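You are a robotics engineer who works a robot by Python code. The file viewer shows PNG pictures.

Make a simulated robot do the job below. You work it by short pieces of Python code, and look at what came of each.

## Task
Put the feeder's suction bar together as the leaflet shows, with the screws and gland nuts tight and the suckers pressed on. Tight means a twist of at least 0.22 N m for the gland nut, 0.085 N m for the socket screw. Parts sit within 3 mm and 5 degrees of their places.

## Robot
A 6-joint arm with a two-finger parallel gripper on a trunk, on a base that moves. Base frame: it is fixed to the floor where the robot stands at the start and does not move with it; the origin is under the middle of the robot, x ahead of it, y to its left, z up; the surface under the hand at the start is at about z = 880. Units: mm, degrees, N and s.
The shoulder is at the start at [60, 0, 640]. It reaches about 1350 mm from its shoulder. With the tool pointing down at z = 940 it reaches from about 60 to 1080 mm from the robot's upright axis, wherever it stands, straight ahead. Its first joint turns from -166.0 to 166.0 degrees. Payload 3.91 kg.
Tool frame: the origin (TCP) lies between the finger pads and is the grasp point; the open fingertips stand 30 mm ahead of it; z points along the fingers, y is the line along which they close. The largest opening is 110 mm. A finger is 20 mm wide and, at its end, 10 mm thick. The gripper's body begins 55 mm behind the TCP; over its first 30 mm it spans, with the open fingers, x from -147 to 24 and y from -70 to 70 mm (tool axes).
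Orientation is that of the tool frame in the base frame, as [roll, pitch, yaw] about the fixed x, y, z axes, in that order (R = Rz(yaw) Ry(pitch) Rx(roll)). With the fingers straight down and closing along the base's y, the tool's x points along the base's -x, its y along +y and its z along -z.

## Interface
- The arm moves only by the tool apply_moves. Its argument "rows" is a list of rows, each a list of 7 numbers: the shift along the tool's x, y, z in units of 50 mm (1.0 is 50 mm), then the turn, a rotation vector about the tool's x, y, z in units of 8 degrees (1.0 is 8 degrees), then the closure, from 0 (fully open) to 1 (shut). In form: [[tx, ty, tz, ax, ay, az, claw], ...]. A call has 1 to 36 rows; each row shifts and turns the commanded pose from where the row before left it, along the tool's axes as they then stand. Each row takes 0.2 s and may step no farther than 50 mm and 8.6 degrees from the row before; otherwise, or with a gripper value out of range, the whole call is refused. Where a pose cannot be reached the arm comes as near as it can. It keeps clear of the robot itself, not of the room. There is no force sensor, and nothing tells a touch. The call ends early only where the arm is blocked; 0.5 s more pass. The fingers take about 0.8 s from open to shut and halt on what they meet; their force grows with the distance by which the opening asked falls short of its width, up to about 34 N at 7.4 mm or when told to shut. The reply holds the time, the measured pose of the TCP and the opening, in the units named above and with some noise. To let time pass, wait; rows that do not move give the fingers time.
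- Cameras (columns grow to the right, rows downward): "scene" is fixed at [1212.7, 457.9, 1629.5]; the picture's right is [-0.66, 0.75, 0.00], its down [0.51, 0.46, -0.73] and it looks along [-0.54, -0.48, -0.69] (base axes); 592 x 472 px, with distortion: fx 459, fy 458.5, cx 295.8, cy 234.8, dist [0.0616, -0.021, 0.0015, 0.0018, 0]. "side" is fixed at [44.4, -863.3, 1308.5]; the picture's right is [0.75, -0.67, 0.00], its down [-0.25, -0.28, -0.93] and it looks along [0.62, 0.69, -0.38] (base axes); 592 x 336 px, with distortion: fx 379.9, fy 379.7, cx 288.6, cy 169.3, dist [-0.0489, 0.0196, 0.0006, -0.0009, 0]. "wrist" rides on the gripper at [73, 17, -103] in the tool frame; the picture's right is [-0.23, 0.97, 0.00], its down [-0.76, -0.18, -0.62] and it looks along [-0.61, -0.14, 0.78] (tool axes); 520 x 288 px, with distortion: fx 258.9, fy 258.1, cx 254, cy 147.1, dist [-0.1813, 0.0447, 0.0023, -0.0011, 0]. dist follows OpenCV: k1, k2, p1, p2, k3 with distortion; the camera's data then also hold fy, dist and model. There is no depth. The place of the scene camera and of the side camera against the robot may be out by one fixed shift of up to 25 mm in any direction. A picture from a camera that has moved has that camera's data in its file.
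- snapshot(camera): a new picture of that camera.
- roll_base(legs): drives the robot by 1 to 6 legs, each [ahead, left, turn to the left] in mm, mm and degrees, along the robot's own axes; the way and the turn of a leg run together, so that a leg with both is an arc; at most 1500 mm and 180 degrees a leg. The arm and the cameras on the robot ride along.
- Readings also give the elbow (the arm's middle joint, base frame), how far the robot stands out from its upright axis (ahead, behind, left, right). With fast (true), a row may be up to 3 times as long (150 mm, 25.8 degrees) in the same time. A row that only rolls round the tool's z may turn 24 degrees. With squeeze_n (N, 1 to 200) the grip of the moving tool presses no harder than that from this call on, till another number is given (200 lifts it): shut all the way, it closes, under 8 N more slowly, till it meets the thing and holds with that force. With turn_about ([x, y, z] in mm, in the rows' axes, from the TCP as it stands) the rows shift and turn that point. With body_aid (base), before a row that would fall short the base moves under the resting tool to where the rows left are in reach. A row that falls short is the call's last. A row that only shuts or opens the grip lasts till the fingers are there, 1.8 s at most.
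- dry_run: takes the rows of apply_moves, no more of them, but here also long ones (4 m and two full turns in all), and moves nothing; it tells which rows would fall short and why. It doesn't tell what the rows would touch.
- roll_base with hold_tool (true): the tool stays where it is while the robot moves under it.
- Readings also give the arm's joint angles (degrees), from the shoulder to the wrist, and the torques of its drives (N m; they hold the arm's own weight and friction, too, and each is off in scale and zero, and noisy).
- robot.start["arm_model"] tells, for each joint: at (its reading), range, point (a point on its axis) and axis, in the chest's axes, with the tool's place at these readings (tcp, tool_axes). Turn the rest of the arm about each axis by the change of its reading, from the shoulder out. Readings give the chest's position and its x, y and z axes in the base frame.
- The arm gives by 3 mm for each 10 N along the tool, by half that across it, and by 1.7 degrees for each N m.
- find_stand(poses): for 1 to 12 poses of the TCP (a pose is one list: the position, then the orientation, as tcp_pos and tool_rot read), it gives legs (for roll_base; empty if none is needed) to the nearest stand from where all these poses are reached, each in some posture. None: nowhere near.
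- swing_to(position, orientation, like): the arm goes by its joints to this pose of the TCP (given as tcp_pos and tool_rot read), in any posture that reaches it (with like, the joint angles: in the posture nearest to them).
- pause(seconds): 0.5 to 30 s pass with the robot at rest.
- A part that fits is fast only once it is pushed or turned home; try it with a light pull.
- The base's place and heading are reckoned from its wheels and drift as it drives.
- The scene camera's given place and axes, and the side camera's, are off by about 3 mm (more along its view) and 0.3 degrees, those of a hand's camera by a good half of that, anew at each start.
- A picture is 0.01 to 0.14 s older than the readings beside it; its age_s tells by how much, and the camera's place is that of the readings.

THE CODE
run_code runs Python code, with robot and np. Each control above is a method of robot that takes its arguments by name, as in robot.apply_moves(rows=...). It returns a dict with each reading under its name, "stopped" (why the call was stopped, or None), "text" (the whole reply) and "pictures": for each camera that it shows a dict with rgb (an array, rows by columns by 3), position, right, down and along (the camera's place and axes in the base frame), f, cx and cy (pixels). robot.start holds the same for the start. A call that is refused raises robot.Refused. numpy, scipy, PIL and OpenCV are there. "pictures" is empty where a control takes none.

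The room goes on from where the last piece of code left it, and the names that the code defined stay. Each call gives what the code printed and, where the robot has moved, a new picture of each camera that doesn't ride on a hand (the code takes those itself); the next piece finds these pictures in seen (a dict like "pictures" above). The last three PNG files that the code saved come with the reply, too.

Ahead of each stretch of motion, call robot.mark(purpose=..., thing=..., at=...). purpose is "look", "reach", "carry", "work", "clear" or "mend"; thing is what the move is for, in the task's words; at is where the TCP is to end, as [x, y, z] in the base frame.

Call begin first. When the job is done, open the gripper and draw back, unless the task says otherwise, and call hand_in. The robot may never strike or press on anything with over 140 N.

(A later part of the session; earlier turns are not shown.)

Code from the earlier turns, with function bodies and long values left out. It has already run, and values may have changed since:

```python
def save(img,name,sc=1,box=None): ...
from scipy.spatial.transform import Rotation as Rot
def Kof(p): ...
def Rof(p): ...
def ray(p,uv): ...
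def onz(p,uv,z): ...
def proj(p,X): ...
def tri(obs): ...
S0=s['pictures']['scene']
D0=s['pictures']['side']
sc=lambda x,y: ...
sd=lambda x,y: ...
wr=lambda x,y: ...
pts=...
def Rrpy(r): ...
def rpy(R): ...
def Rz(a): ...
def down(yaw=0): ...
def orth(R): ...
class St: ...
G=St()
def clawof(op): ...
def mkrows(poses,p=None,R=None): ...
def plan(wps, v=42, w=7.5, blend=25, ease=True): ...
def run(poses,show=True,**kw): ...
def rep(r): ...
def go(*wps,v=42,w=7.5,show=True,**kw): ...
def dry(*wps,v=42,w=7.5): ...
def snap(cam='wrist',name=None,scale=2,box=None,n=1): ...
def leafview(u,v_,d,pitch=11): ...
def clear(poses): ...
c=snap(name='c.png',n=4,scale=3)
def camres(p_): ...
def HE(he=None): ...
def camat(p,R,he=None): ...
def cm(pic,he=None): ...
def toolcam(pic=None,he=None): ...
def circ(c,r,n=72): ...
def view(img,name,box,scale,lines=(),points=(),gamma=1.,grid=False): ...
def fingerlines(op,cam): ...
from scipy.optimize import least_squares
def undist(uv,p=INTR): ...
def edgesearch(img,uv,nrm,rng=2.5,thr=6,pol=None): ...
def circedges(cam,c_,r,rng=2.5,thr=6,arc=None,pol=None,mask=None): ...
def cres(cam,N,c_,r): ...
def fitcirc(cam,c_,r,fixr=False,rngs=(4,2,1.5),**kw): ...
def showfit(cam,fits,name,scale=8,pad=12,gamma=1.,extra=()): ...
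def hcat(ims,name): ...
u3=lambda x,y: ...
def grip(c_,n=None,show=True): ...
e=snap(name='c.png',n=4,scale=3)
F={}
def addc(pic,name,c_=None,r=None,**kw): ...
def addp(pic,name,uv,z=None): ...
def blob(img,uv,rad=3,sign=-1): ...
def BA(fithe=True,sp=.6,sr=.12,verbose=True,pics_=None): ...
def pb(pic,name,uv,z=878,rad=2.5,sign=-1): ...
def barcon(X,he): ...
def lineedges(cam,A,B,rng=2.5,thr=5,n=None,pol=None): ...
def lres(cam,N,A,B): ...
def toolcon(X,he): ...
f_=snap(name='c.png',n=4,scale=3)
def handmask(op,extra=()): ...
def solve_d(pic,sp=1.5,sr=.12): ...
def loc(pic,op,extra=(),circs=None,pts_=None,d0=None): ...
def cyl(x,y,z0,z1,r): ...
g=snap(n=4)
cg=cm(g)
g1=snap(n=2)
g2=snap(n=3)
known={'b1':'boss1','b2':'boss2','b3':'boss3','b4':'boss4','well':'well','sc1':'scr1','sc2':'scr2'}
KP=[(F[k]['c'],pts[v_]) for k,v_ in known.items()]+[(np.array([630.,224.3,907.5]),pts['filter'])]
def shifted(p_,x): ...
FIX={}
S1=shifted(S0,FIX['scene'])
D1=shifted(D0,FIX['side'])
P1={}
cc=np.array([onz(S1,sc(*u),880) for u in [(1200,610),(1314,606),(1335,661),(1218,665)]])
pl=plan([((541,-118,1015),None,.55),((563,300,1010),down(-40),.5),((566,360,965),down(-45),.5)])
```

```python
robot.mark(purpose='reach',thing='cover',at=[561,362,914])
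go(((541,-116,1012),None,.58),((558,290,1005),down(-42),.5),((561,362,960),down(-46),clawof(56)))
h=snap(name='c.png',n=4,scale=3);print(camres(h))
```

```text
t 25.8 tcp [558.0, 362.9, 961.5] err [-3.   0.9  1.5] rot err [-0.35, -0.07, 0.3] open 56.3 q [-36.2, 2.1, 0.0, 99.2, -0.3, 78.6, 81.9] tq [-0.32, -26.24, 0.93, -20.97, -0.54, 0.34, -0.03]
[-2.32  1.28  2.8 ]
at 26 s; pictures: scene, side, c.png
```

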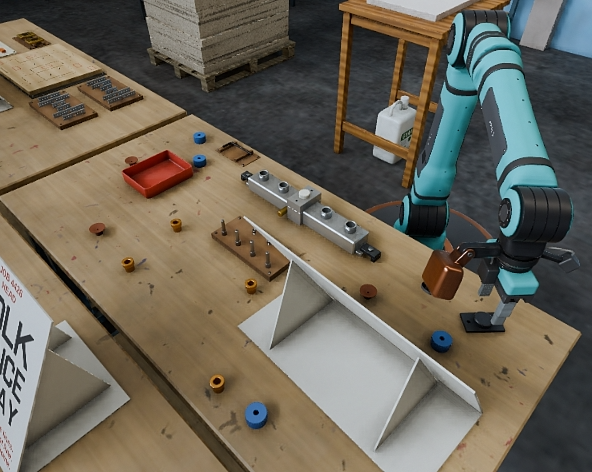

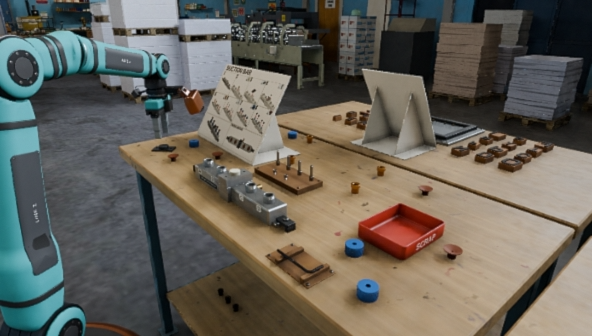

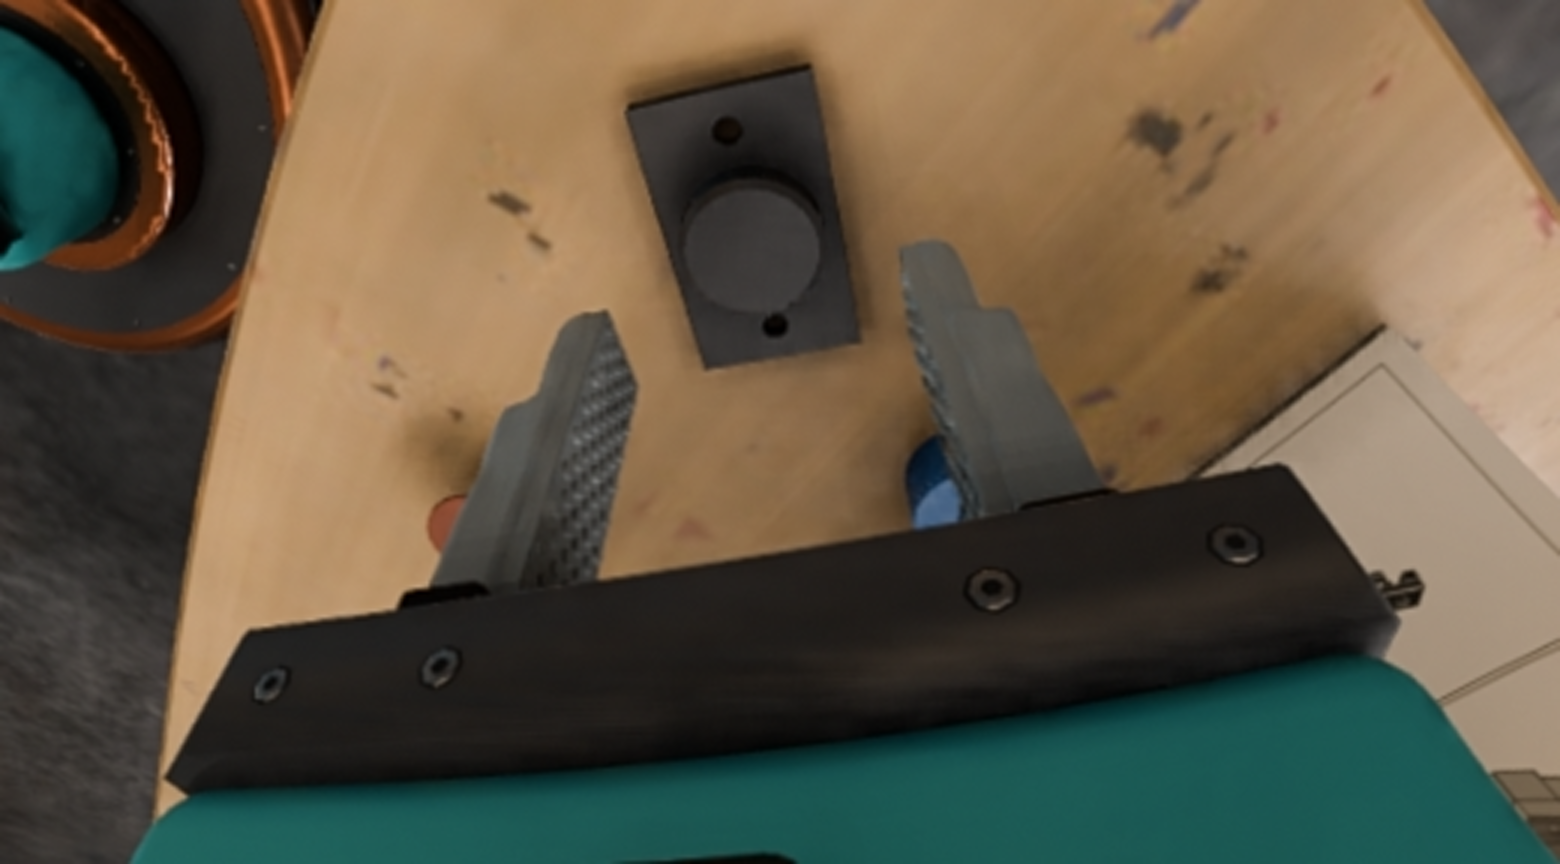

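```python
pb(h,'t2',u3(508,202),rad=3.5);pb(h,'t3',u3(539,241));pb(h,'t1',u3(384,389))
BA(sp=1.,sr=.15)
ch=cm(h);TZ=F['t1']['c'][2]
def rectpts(x,z): 
    R2=Rz(x[2]);return np.array([x[0],x[1],z])+np.array([(x[3],x[4],0),(-x[3],x[4],0),(-x[3],-x[4],0),(x[3],-x[4],0)])@R2.T
def fitrect(cam,x,z,sides=(0,1,2,3),mask=None,fixsize=False,rngs=(3,1.5,1.2),pol=None):
    x=np.array(x,float)
    for rng in rngs:
        Q=rectpts(x,z);E=[]
        for i in sides:
            A,B=Q[i],Q[(i+1)%4];e_=lineedges(cam,A+.06*(B-A),B+.06*(A-B),rng,pol=pol)
            if mask is not None and len(e_): e_=e_[mask(e_)]
            if len(e_)>2:E.append((i,e_,undist(e_)))
        def res(y):
            Q=rectpts(np.r_[y,x[3:]] if fixsize else y,z);return np.concatenate([lres(cam,N,Q[i],Q[(i+1)%4]) for i,_,N in E])
        o=least_squares(res,x[:3] if fixsize else x,loss='cauchy',f_scale=.3);x[:len(o.x)]=o.x
    return x,[e_ for _,e_,_ in E],np.median(np.abs(o.fun))*1.48
zt=TZ+4
print([onz(ch,u3(*u),zt) for u in[(627,110),(811,69),(859,342),(707,368)]])
x,E,rm=fitrect(ch,[561,362,-46,37,21.5],zt);print(x,rm)
k1=fitcirc(ch,onz(ch,u3(727,130),zt),3.3,rngs=(2,1.5));k2=fitcirc(ch,onz(ch,u3(775,325),zt),3.3,rngs=(2,1.5));k3=fitcirc(ch,onz(ch,u3(752,248),TZ+14),16,rngs=(2,1.5))
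showfit(ch,[k1,k2,k3],'o1.png',9,gamma=.6,extra=[proj(ch,rectpts(x,zt))]);print(np.linalg.norm(k1['c']-k2['c']))
```

```text
cost 355.65401616376033 2039 he [ 0.4   0.27  0.16  0.03 -0.1   0.06] sd [0.32 0.18 0.53 0.06 0.11 0.08]
pic 6 [ 1.65  0.24 -0.72 -0.08  0.07  0.05]
pic -1 [ 0.31 -0.29 -0.73 -0.11 -0.05 -0.12]
pic 0 [ 0.07 -1.03  1.84 -0.02 -0.05 -0.19]
pic 4 [-0.32 -1.49 -0.39 -0.03 -0.02  0.03]
pic 2 [-0.77 -0.19 -0.19 -0.05  0.03  0.01]
pic 7 [-0.67  0.03 -0.61 -0.04  0.06  0.07]
pic 8 [-0.51  1.18 -0.53 -0.07 -0.03  0.06]
pic 9 [-0.25  0.56 -0.83 -0.07 -0.02  0.05]
pic 10 [-0.33  0.14  1.09 -0.03 -0.01  0.06]
pic 11 [-0.24  0.23  1.07  0.01  0.    0.06]
pic 12 [ 1.06  0.68 -0.03 -0.01 -0.03  0.02]
b1 [ 533.65 -264.53  933.87] r 10.15 sd [0.52 0.55 0.71] 8
b2 [ 537.11 -191.69  933.97] r 10.33 sd [0.47 0.43 0.73] 8
b3 [543.61 -48.24 933.9 ] r 10.27 sd [0.43 0.43 0.73] 7
b4 [547.09  24.78 933.97] r 10.18 sd [0.45 0.56 0.73] 7
h1 [ 513.11 -118.61  938.83] r 0.00 sd [0.43 0.39 0.79] 7
h2 [ 567.14 -121.07  938.84] r 0.00 sd [0.5  0.41 0.79] 3
sC [653.72 153.65 887.07] r 0.00 sd [0.75 0.66 1.32] 3
sD [535.74 233.95 889.02] r 0.00 sd [0.84 0.97 1.77] 2
sc1 [ 684.45 -151.66  902.75] r 0.00 sd [0.82 0.54 1.05] 2
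sc2 [ 687.16 -101.97  902.61] r 0.00 sd [0.81 0.5  0.99] 3
t1 [491.04 259.09 876.33] r 0.00 sd [0.71 0.65 0.82] 3
t2 [504.35 334.15 876.36] r 0.00 sd [0.69 0.75 0.82] 3
t3 [515.3  327.84 876.35] r 0.00 sd [0.67 0.73 0.82] 3
t4 [551.94 288.45 876.35] r 0.00 sd [0.59 0.67 0.82] 2
t5 [669.11 102.   876.34] r 0.00 sd [0.73 0.86 0.82] 2
t6 [654.61  -8.22 876.34] r 0.00 sd [0.66 0.59 0.82] 2
t8 [ 595.65 -422.05  876.33] r 0.00 sd [0.79 0.87 0.82] 3
t9 [ 748.11 -375.43  876.36] r 0.00 sd [1.09 0.86 0.82] 2
well [ 540.09 -119.78  938.83] r 13.90 sd [0.45 0.39 0.79] 4
bad []
[array([520.61, 371.32, 880.33]), array([552.15, 400.75, 880.33]), array([602.57, 346.61, 880.33]), array([570.95, 317.72, 880.33])]
[561.18 359.28 -46.81  37.86  22.27] 0.14518994477397992
  c [543.02 378.59 880.33] r 3.43 rms 0.14 n 22
  c [580.16 339.12 880.33] r 3.45 rms 0.16 n 18
  c [561.74 358.35 890.33] r 16.13 rms 0.15 n 93
54.20339978186159
at 26 s; pictures: o1.png
```

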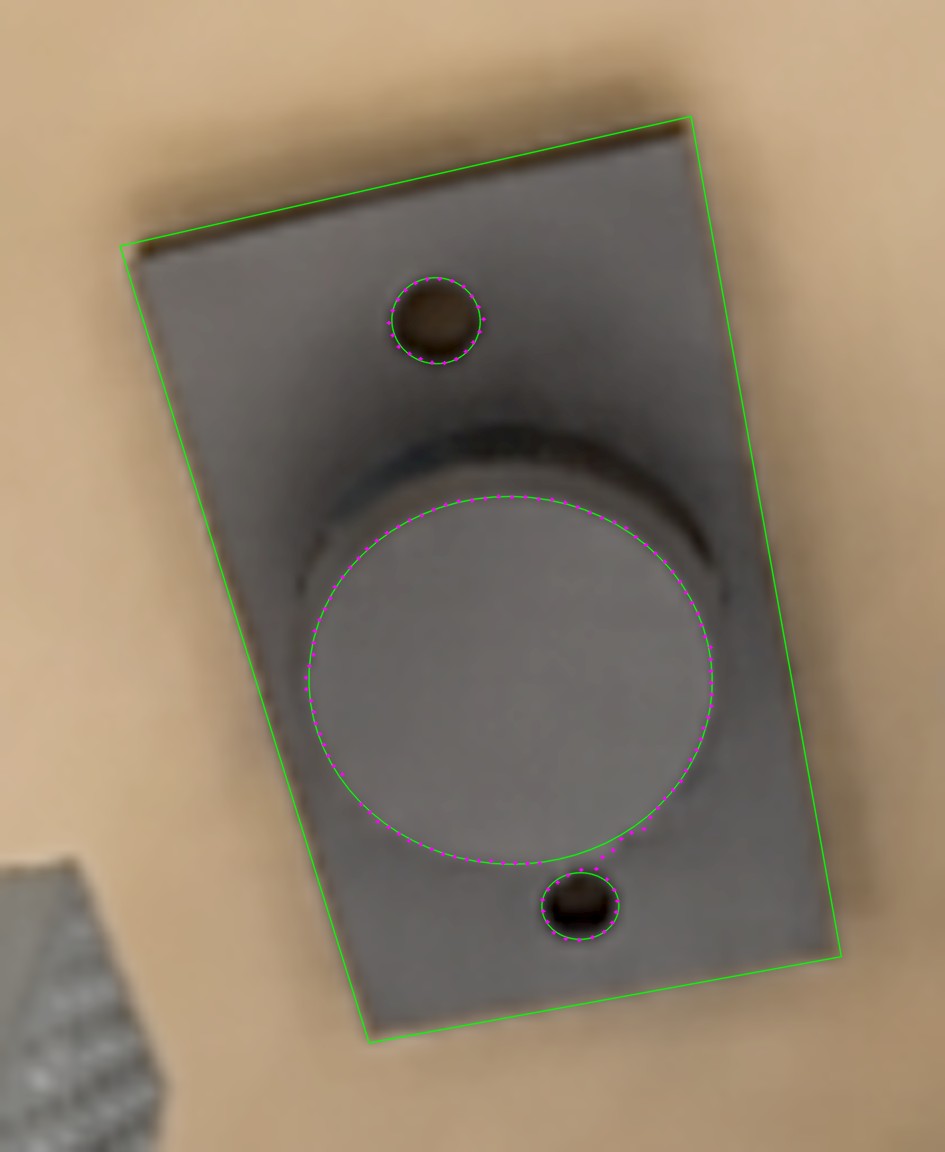

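```python
go(((561.2,358.6,912.5),down(-46.8),clawof(44)),v=20)
h2=snap(n=3)
pb(h2,'t2',proj(cm(h2),F['t2']['c']),rad=4);pb(h2,'t3',proj(cm(h2),F['t3']['c']),rad=3);pb(h2,'t1',proj(cm(h2),F['t1']['c']),rad=3)
F['c1']=dict(c=k1['c'].copy(),r=3.43);F['c2']=dict(c=k2['c'].copy(),r=3.43);F['cd']=dict(c=np.array([561.6,358.9,891.3]),r=16.1)
for q in(h,h2):
    fs=[addc(q,n,rngs=(3,1.5) if n!='cd' else (2,1.2)) for n in(('c1','c2','cd') if q is h else ('c1','cd'))]
solve_d(h2);print(h2['d'])
showfit(cm(h2),fs,'o1.png',7,gamma=.6,pad=30);
```

```text
t 26.9 tcp [559.2, 358.2, 915.9] err [-2.  -0.4  3.4] rot err [-0.14, 0.0, 0.1] open 43.6 q [-35.9, 2.6, 0.0, 103.4, -0.2, 73.9, 82.6] tq [-1.37, -21.72, 0.72, -15.38, -0.4, 0.68, 0.01]
[ 1.41  0.99  2.25 -0.08  0.14 -0.08]
  c [541.4  378.52 880.33] r 3.48 rms 0.15 n 27
  c [559.69 358.9  891.3 ] r 15.81 rms 0.28 n 67
at 27 s; pictures: scene, side, o1.png
```

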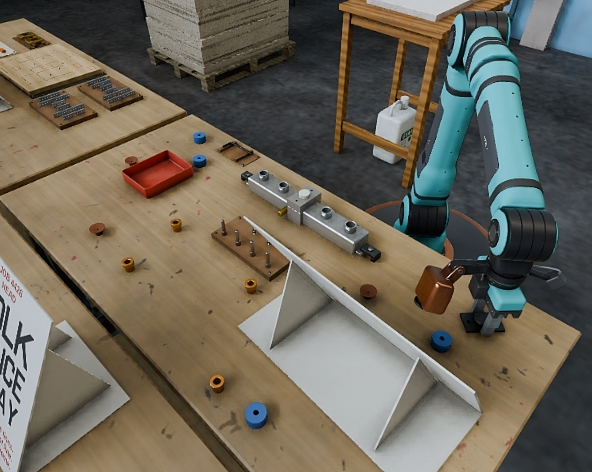

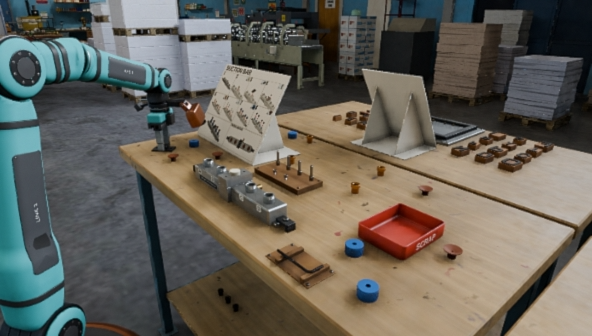

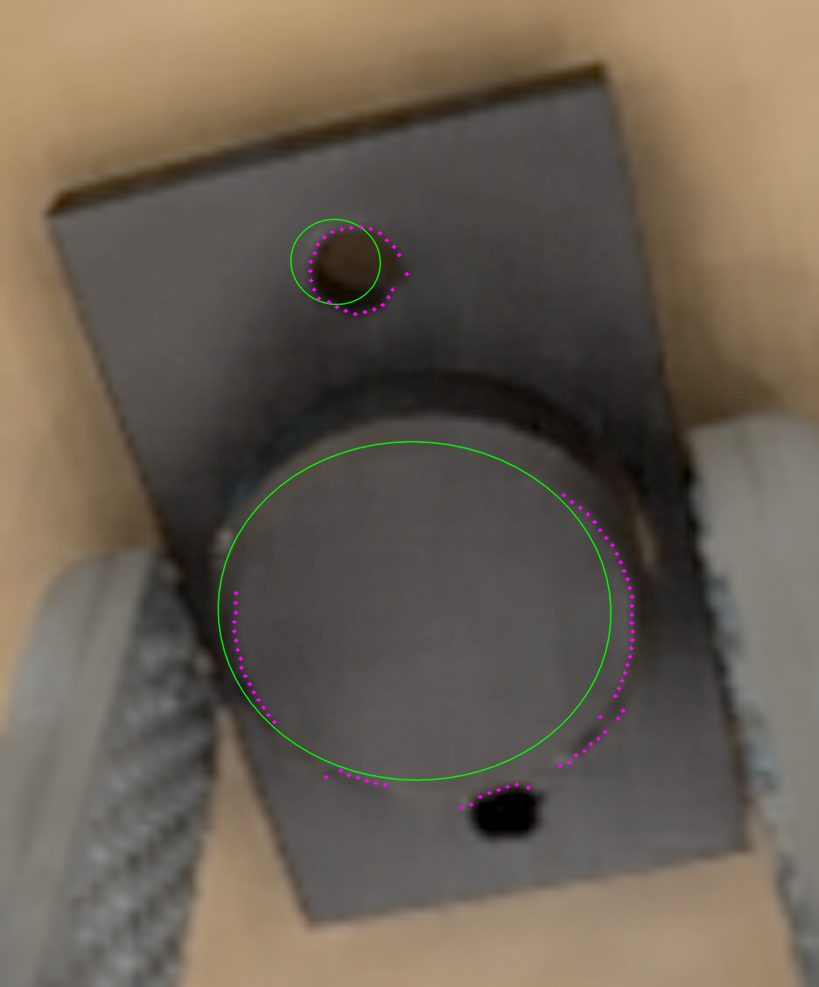

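```python
go(((560.8,358.4,916),),v=10)
grip(1,25)
h3=snap(n=3)
for n in('t1','t2','t3'): pb(h3,n,proj(cm(h3),F[n]['c']),rad=4 if n=='t2' else 3)
solve_d(h3);print(h3['d'])
ch3=cm(h3)
k1=fitcirc(ch3,F['c1']['c'],3.43,rngs=(3,1.5));k2=fitcirc(ch3,F['c2']['c'],3.43,rngs=(3,1.5),fixr=True,arc=(180,100),pol=(1,1,1))
showfit(ch3,[k1,k2],'o1.png',7,gamma=.6,pad=45);
```

```text
t 27.3 tcp [559.4, 358.4, 916.0] err [-1.4  0.   0. ] rot err [-0.21, 0.08, 0.1] open 44.1 q [-35.9, 2.7, 0.0, 103.4, -0.2, 74.0, 82.6] tq [-0.12, -26.22, 0.65, -20.15, -0.39, 0.32, -0.08]
t 27.8 tcp [559.1, 359.5, 916.6] err [-1.7  1.1  0.6] rot err [-0.42, 0.01, 0.1] open 35.6 q [-35.9, 2.6, 0.0, 103.4, -0.3, 74.1, 82.6] tq [-0.92, -26.59, 1.1, -20.85, -0.51, 0.31, -0.03]
[ 1.11  0.92 -0.15 -0.06  0.04 -0.02]
  c [542.79 378.43 880.33] r 3.53 rms 0.14 n 29
  c [580.32 338.44 880.33] r 3.43 rms 0.17 n 12
at 28 s; pictures: scene, side, o1.png
```

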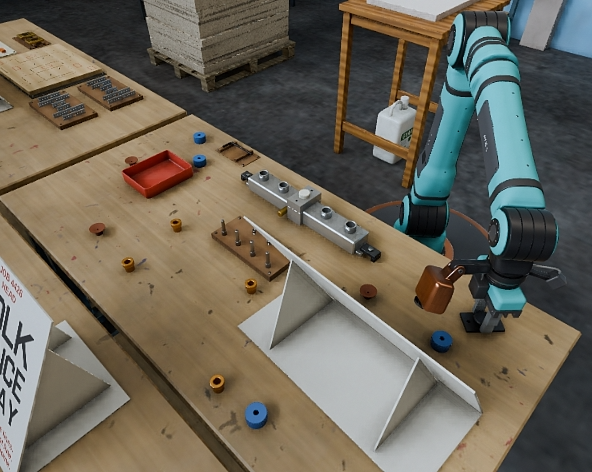

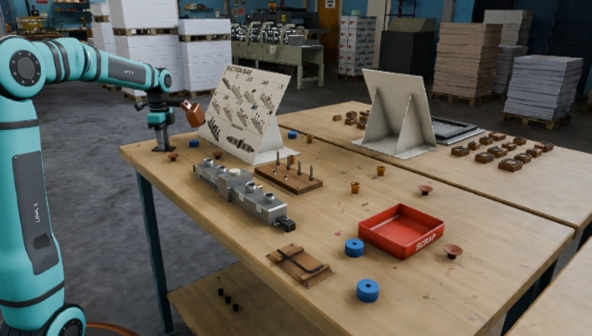

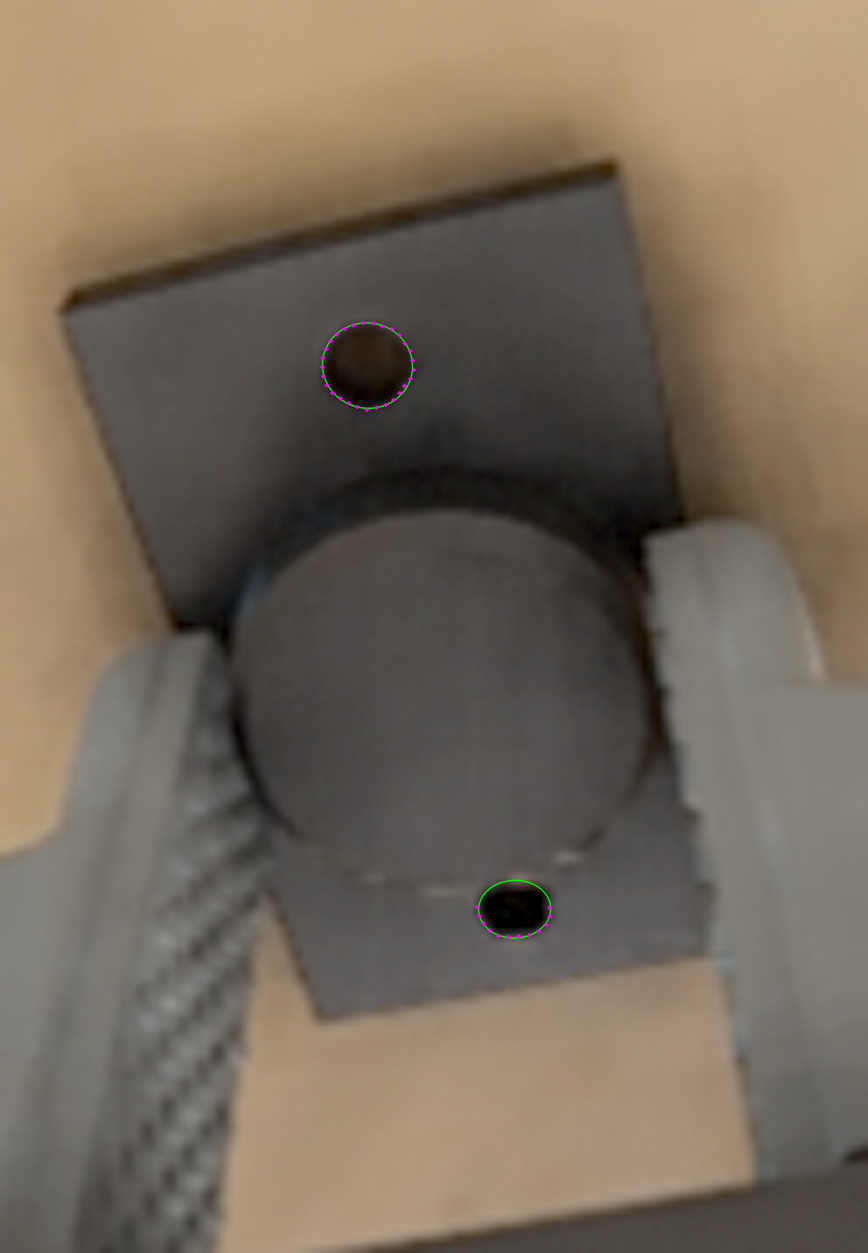

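```python
robot.mark(purpose='carry',thing='cover',at=[540,-120,978])
go(((560,350,975),),((552,200,1012),down(-30)),((540.5,-105,1012),down(-2.5)),((540.2,-120.3,994),down(-2.5)))
def covhull(z=33.5): return [np.array([(x,y,zz) for x in(-39,39) for y in(-23,23) for zz in(z,z+6)])]
i1=snap(name='c.png',n=4,scale=3);T=loc(i1,35.6,covhull(),pts_=[],d0=[0,.5,-.5,0,0,0])
tc=toolcam(i1)
def covinhand(pic,z=33.5):
    tc=toolcam(pic)
    k1=fitcirc(tc,[27,0,z],3.45,rngs=(3,1.5),pol=None);k2=fitcirc(tc,[-27,0,z],k1['r'],rngs=(3,1.5),fixr=True,arc=(180,100))
    return k1,k2
k1,k2=covinhand(i1);showfit(tc,[k1,k2],'o1.png',7,gamma=.6,pad=45);
```

```text
t 31.8 tcp [538.6, -117.0, 994.7] err [-1.6  3.3  0.7] rot err [-0.0, 0.0, -0.2] open 35.4 q [13.8, -10.1, 0.0, 108.1, -0.1, 81.9, -11.1] tq [-1.1, -12.22, 0.96, -20.7, -0.29, 0.3, 0.05]
loc 15 d [ 0.14  1.22  0.57 -0.09  0.04 -0.24] tcp [ 540.34 -119.08  994.57] cost 44.6 ['b1', 'b2', 'b3', 'b4']
  c [28.75 -0.69 33.5 ] r 2.43 rms 0.31 n 22
  c [-27.37   0.11  33.5 ] r 2.43 rms 0.19 n 8
at 32 s; pictures: scene, side, c.png, o1.png
```

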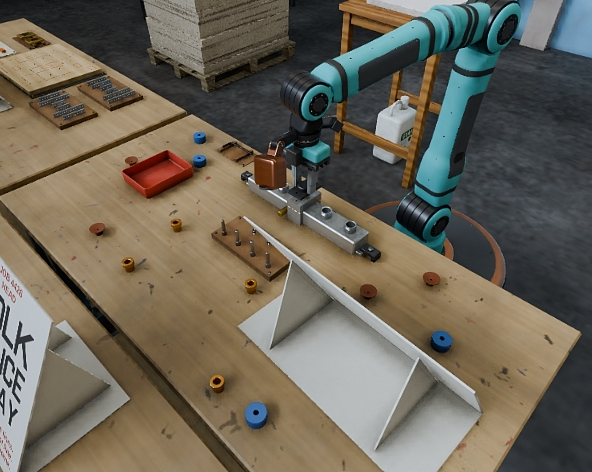

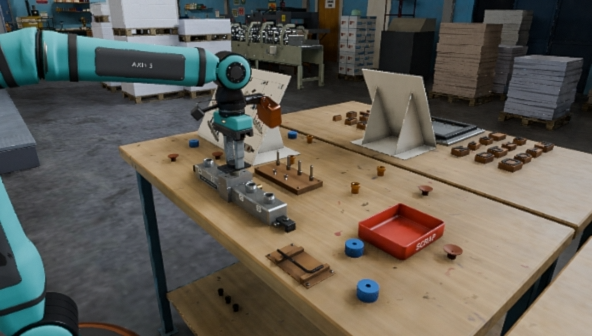

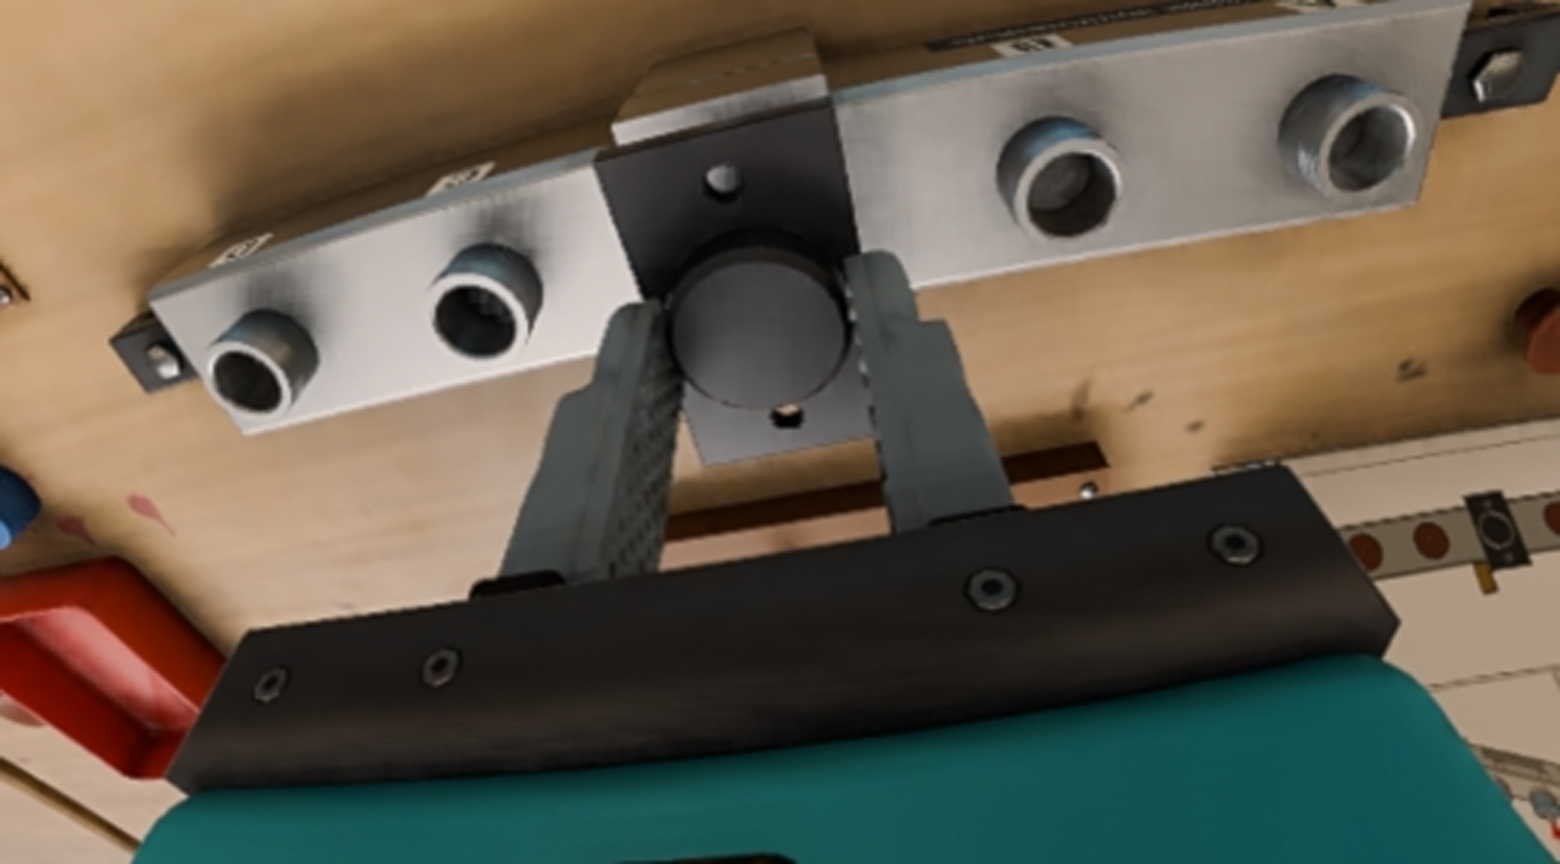

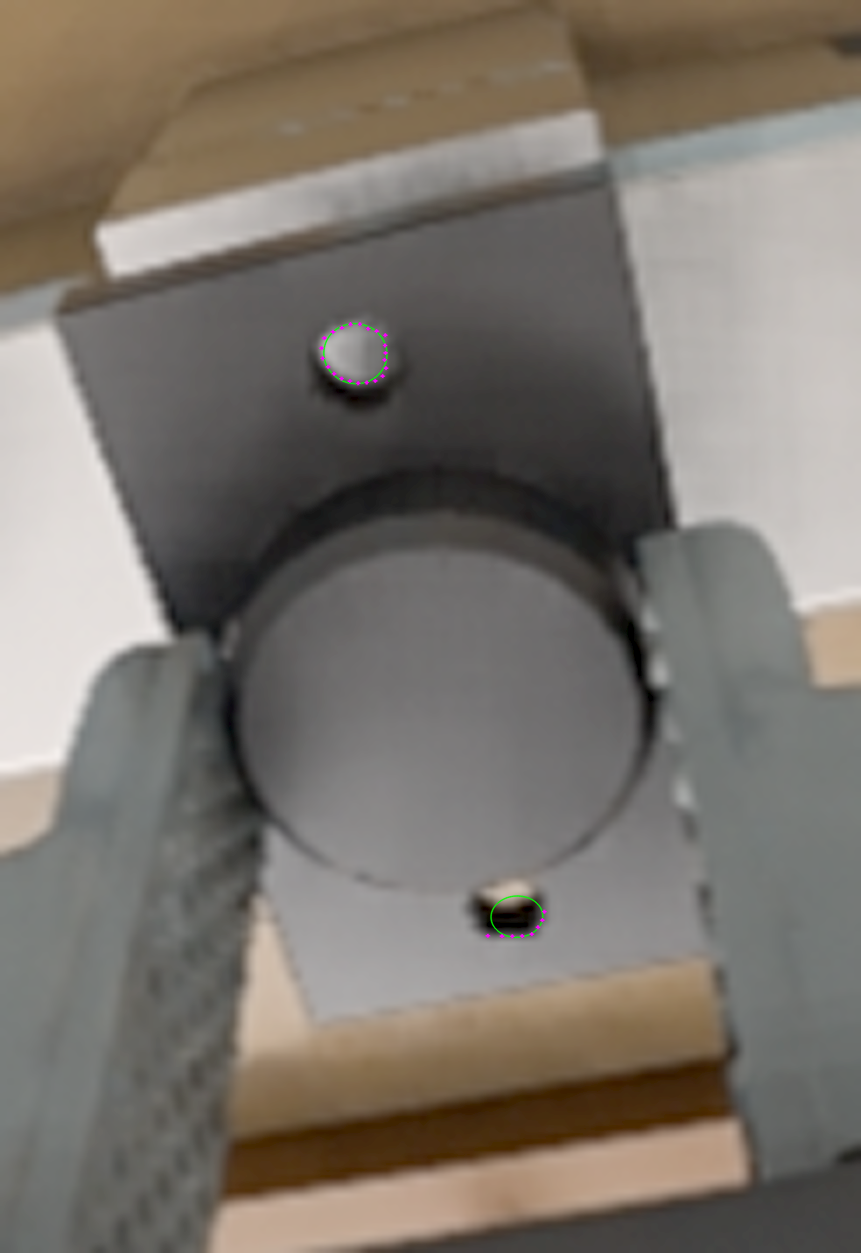

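```python
for z in(33.5,34.5):
    k1,k2=covinhand(h3,z);print(z,k1['c'],k2['c'],k1['r'],np.linalg.norm(k1['c']-k2['c']))
for q in(h3,i1):
    x,E,rm=fitrect(toolcam(q),[0,0,0,37.5,22],33.5,mask=handmask(35.6));print(x,rm)
print(np.abs(h3['rgb'][130:160,230:280].astype(int)-i1['rgb'][130:160,230:280]).mean())
x,E,rm=fitrect(cm(e),[540.1,-119.8,-2.66,37,21.5],938.83,mask=handmask(26,[cyl(-.7,-.7,18,50,13.5)]));print('block',x,rm)
x,E,rm=fitrect(cm(g2),[540.1,-119.8,-2.66,37,21.5],938.83,mask=handmask(42));print('block',x,rm)
def tool2w(pic,v_):
    d_=pic['d'];return pic['cmd'][0]+d_[:3]+Rot.from_rotvec(d_[3:],degrees=True).as_matrix()@pic['cmd'][1]@np.array(v_,float)
k1,k2=covinhand(h3,34);print(tool2w(i1,k1['c']),F['h1']['c'],tool2w(i1,k2['c']),F['h2']['c'])
```

```text
33.5 [27.7  -0.56 33.5 ] [-26.22  -0.52  33.5 ] 3.4798795080530223 53.92134298177162
34.5 [27.37 -0.69 34.5 ] [-26.94  -0.65  34.5 ] 3.5111392922181532 54.30564427232085
[ 0.68 -0.56 -0.14 36.75 22.16] 0.15302649126414797
[ 1.75 -0.62  0.09 37.35 21.95] 0.16321108904323647
48.10488888888889
block [ 505.83 -118.17   -2.72    3.7    22.21] 0.06307760924864164
block [ 540.08 -119.75   -2.71   37.92   21.94] 0.15755898942195495
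[ 512.78 -118.43  960.58] [ 513.11 -118.61  938.83] [ 566.85 -121.    960.55] [ 567.14 -121.07  938.84]
at 32 s; pictures: none, as the robot has not moved
```

```python
go(((540.7,-120.1,980.3),down(-2.6)),v=6)
i2=snap(n=4);T=loc(i2,35.6,covhull(),pts_=[],d0=[0,.5,-.5,0,0,0])
print(tool2w(i2,k1['c'])-F['h1']['c'],tool2w(i2,k2['c'])-F['h2']['c'])
hcat([view(q['rgb'],None,(190,25,310,170),6,gamma=.7) for q in(i1,i2)],'o1.png')
```

```text
t 32.9 tcp [538.8, -117.7, 980.1] err [-1.9  2.4 -0.2] rot err [-0.0, 0.0, -0.1] open 35.4 q [13.8, -9.9, 0.0, 109.5, -0.1, 80.3, -11.2] tq [-0.28, -13.03, 0.68, -20.58, -0.23, 0.3, 0.01]
loc 16 d [-0.09  0.46 -0.83 -0.06  0.04 -0.14] tcp [ 540.61 -119.64  979.47] cost 47.1 ['b1', 'b2', 'b3', 'b4']
[-0.06 -0.37  6.66] [-0.02 -0.47  6.61]
at 33 s; pictures: scene, side, o1.png
```

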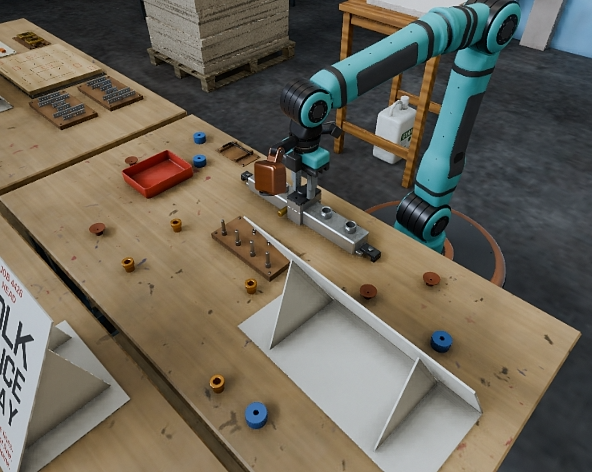

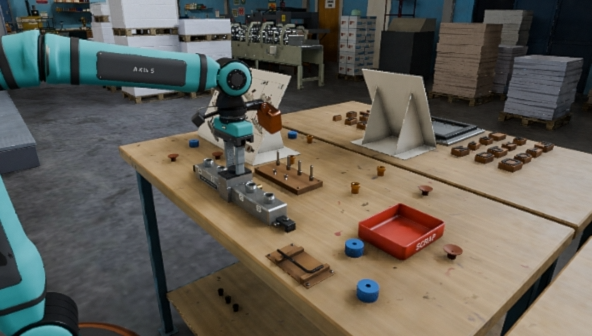

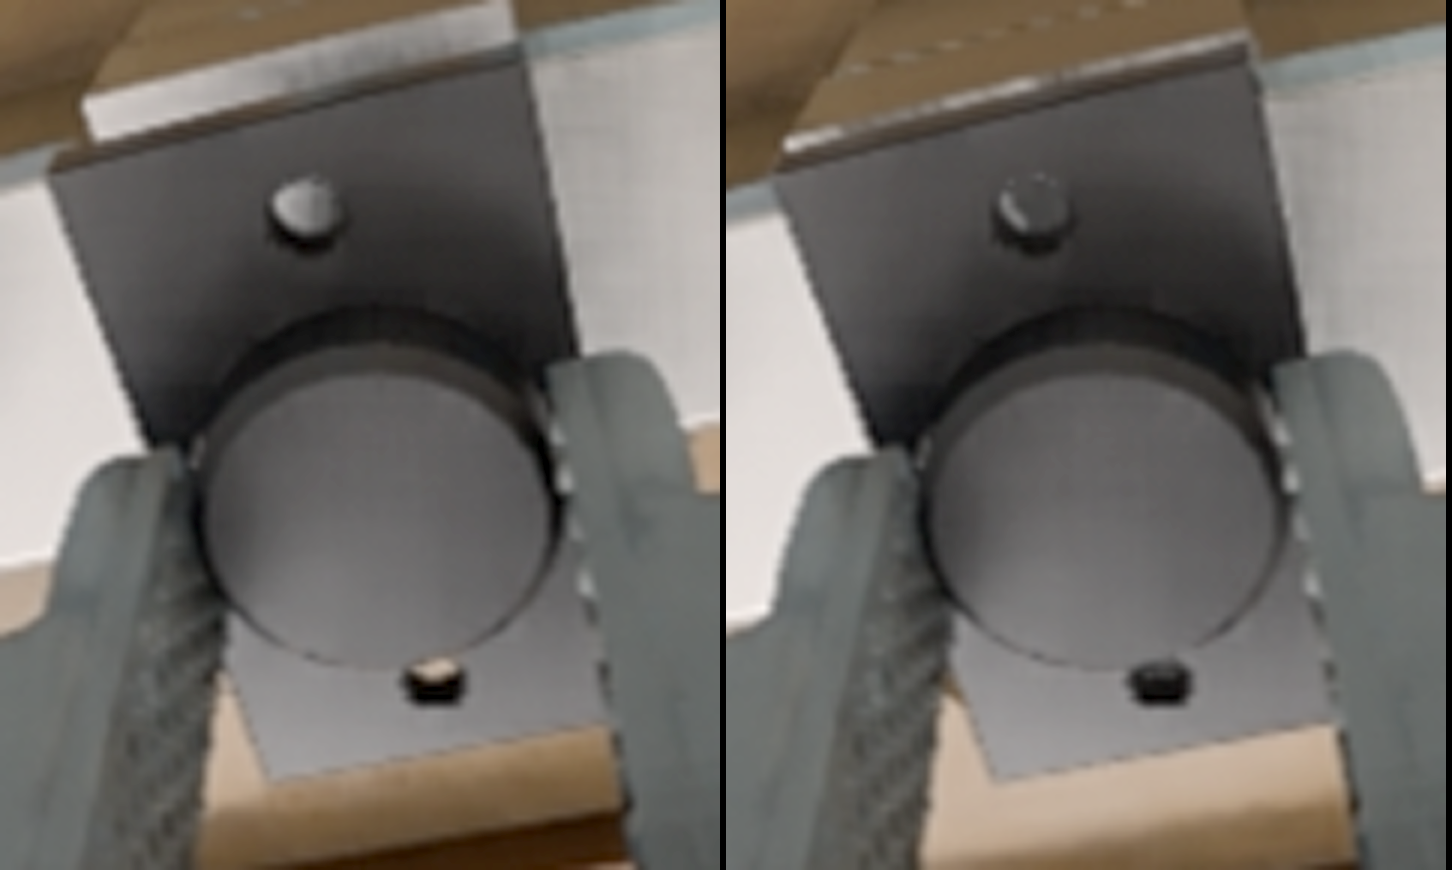

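```python
run([(np.array([540.7,-119.75,980.2]),G.R,1),(np.array([540.7,-119.75,978.3]),G.R,1)])
i3=snap(n=4);T=loc(i3,35.6,covhull(),pts_=[],d0=[0,.5,-.5,0,0,0])
print(tool2w(i3,k1['c'])-F['h1']['c'],tool2w(i3,k2['c'])-F['h2']['c'])
hcat([view(q['rgb'],None,(190,25,310,170),6,gamma=.7) for q in(i2,i3)],'o1.png')
```

```text
t 33.8 tcp [538.7, -117.8, 978.2] err [-2.    1.95 -0.1 ] rot err [-0.0, 0.0, -0.1] open 35.4 q [13.9, -9.9, 0.0, 109.6, -0.1, 80.1, -11.2] tq [-0.13, -12.56, 0.77, -20.57, -0.33, 0.19, 0.01]
loc 17 d [ 0.42 -0.35 -0.3  -0.08  0.04 -0.15] tcp [ 541.12 -120.1   978.  ] cost 37.3 ['b1', 'b2', 'b3', 'b4']
[ 0.45 -0.85  5.19] [ 0.49 -0.96  5.14]
at 34 s; pictures: scene, side, o1.png
```

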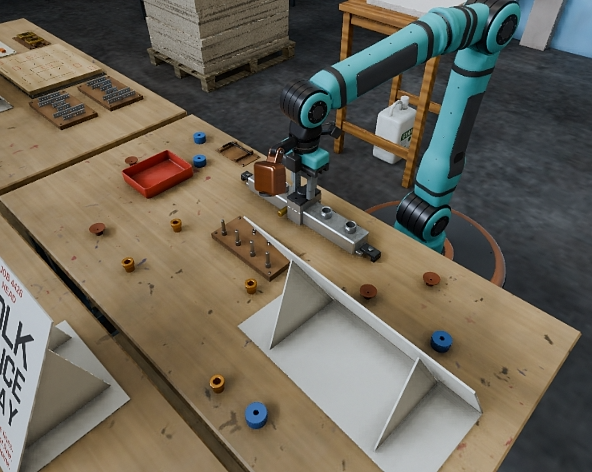

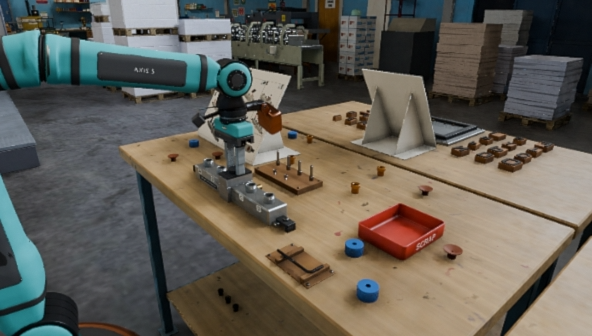

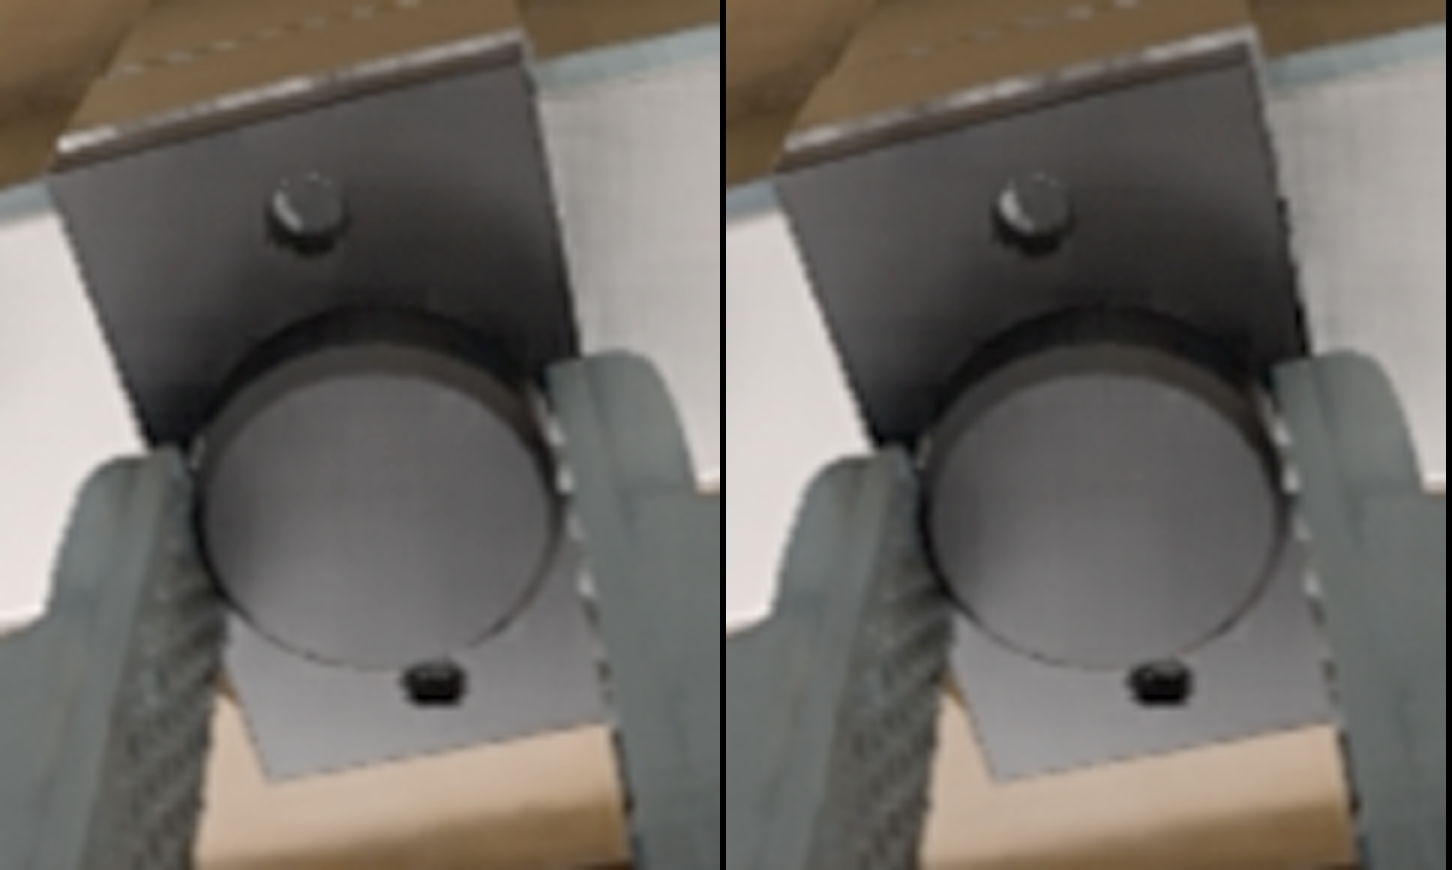

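```python
def pause(t=.5):
    r=robot.pause(seconds=t);G.r=r;rep(r);return r
pause(.5)
i4=snap(n=4);T=loc(i4,35.6,covhull(),pts_=[],d0=i3['d'])
print(tool2w(i4,k1['c'])-F['h1']['c'],tool2w(i4,k2['c'])-F['h2']['c'])
for p_,R_,c_,r in G.log: print(r['t'],p_,np.array(r['tcp_pos'])-p_,r['chest position'],r['robot x, y, heading'],r['chest axes'][2])
```

```text
t 34.3 tcp [538.9, -117.8, 978.1] err [-1.8   1.95 -0.2 ] rot err [-0.0, 0.0, -0.1] open 35.4 q [13.9, -9.9, 0.0, 109.6, -0.1, 80.1, -11.2] tq [-0.27, -12.85, 0.9, -21.04, -0.27, 0.27, 0.0]
loc 18 d [ 0.57 -0.3  -0.45 -0.1   0.04 -0.17] tcp [ 541.27 -120.05  977.85] cost 38.1 ['b1', 'b2', 'b3', 'b4']
[ 0.6  -0.8   5.04] [ 0.64 -0.92  5.  ]
3.5 [ 585. -110. 1110.] [-1.6  0.4  1.8] [62.0, 0.6, 639.2] [0.9, -1.1, -0.2] [0.0025, -0.0003, 1.0]
7.0 [ 681.12  242.21 1115.67] [-1.92  1.89 -0.77] [61.3, -0.1, 639.5] [0.9, -1.1, -0.2] [0.0027, 0.0009, 1.0]
10.0 [629. 226. 985.] [-2.4  0.   1.3] [61.5, -0.1, 639.5] [0.9, -1.1, -0.2] [0.003, 0.0008, 1.0]
11.4 [630.3 224.2 926. ] [-2.2 -0.5  0.9] [61.5, -0.1, 639.5] [0.9, -1.1, -0.2] [0.003, 0.0008, 1.0]
12.6 [630.3 224.2 926. ] [-2.7 -0.7  0.6] [61.5, -0.1, 639.5] [0.9, -1.1, -0.2] [0.003, 0.0009, 1.0]
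16.4 [ 548.  -85. 1035.] [ 0.   2.5 -0.8] [61.1, -0.1, 639.3] [0.9, -1.1, -0.2] [0.0022, -0.0002, 1.0]
17.8 [ 538.4 -119.   998. ] [-1.9  0.8 -1. ] [61.1, -0.2, 639.3] [0.9, -1.1, -0.2] [0.0021, -0.0003, 1.0]
18.5 [ 540.1 -119.1  991.5] [-2.   2.8  0.6] [61.1, -0.2, 639.3] [0.9, -1.1, -0.2] [0.0022, -0.0003, 1.0]
19.6 [ 540.1 -120.3  985.5] [-2.2  3.  -1.6] [61.1, -0.2, 639.3] [0.9, -1.1, -0.2] [0.0021, -0.0003, 1.0]
20.8 [ 540.1 -120.   970.5] [-3.2  1.7  2.1] [60.9, -0.2, 639.4] [0.9, -1.1, -0.2] [0.0019, -0.0003, 1.0]
21.4 [ 540.1 -120.   970.5] [-3.1  1.9  2.1] [60.8, -0.2, 639.4] [0.9, -1.1, -0.2] [0.0017, -0.0003, 1.0]
25.8 [561. 362. 960.] [-3.   0.9  1.5] [60.9, 1.7, 639.6] [0.9, -1.1, -0.2] [0.0027, 0.0013, 1.0]
26.9 [561.2 358.6 912.5] [-2.  -0.4  3.4] [60.8, 1.6, 639.6] [0.9, -1.1, -0.2] [0.0026, 0.0012, 1.0]
27.3 [560.8 358.4 916. ] [-1.4  0.   0. ] [60.8, 1.7, 639.6] [0.9, -1.1, -0.2] [0.0027, 0.0013, 1.0]
27.8 [560.8 358.4 916. ] [-1.7  1.1  0.6] [60.9, 1.8, 639.6] [0.9, -1.1, -0.2] [0.0028, 0.0013, 1.0]
31.8 [ 540.2 -120.3  994. ] [-1.6  3.3  0.7] [61.6, -0.2, 638.9] [0.9, -1.1, -0.2] [0.0022, -0.0003, 1.0]
32.9 [ 540.7 -120.1  980.3] [-1.9  2.4 -0.2] [61.6, -0.2, 638.9] [0.9, -1.1, -0.2] [0.0022, -0.0003, 1.0]
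33.8 [ 540.7  -119.75  978.3 ] [-2.    1.95 -0.1 ] [61.6, -0.2, 638.9] [0.9, -1.1, -0.2] [0.0022, -0.0003, 1.0]
at 34 s; pictures: scene, side
```

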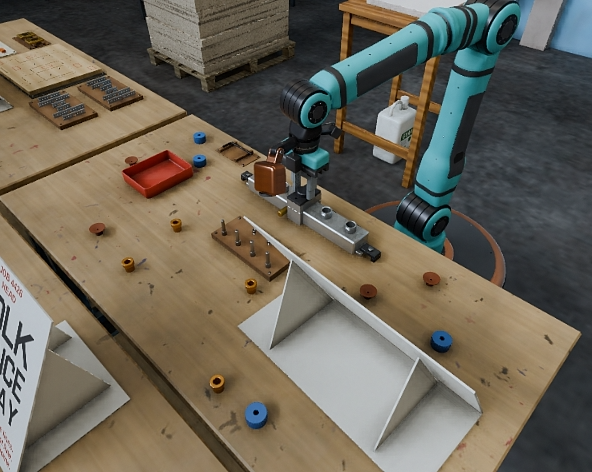

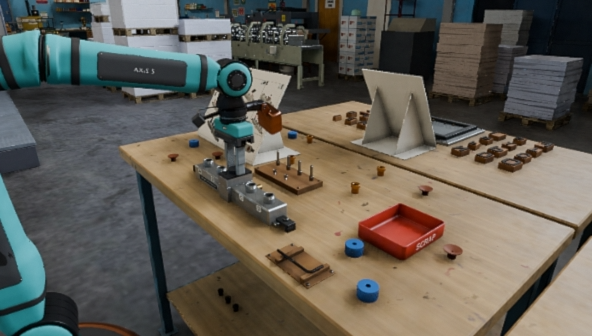

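```python
run([(np.array([540.35,-119.25,978.2]),down(-2.55),1),(np.array([540.35,-119.25,976.8]),down(-2.55),1)])
i5=snap(n=4);T=loc(i5,35.6,covhull(),pts_=[],d0=i3['d'])
print(tool2w(i5,k1['c'])-F['h1']['c'],tool2w(i5,k2['c'])-F['h2']['c'])
hcat([view(q['rgb'],None,(190,25,310,170),6,gamma=.7) for q in(i4,i5)],'o1.png')
```

```text
t 35.0 tcp [538.4, -117.9, 978.0] err [-1.95  1.35  1.2 ] rot err [-0.1, 0.0, -0.15] open 35.4 q [13.9, -9.9, 0.0, 109.6, -0.2, 80.0, -11.2] tq [-1.5, -10.76, 0.6, -19.14, -0.12, 0.11, 0.0]
loc 19 d [ 0.53 -0.94  0.97 -0.19  0.02 -0.2 ] tcp [ 540.88 -120.19  977.77] cost 40.9 ['b1', 'b2', 'b3', 'b4']
[ 0.23 -0.99  4.95] [ 0.27 -1.1   4.94]
at 35 s; pictures: scene, side, o1.png
```

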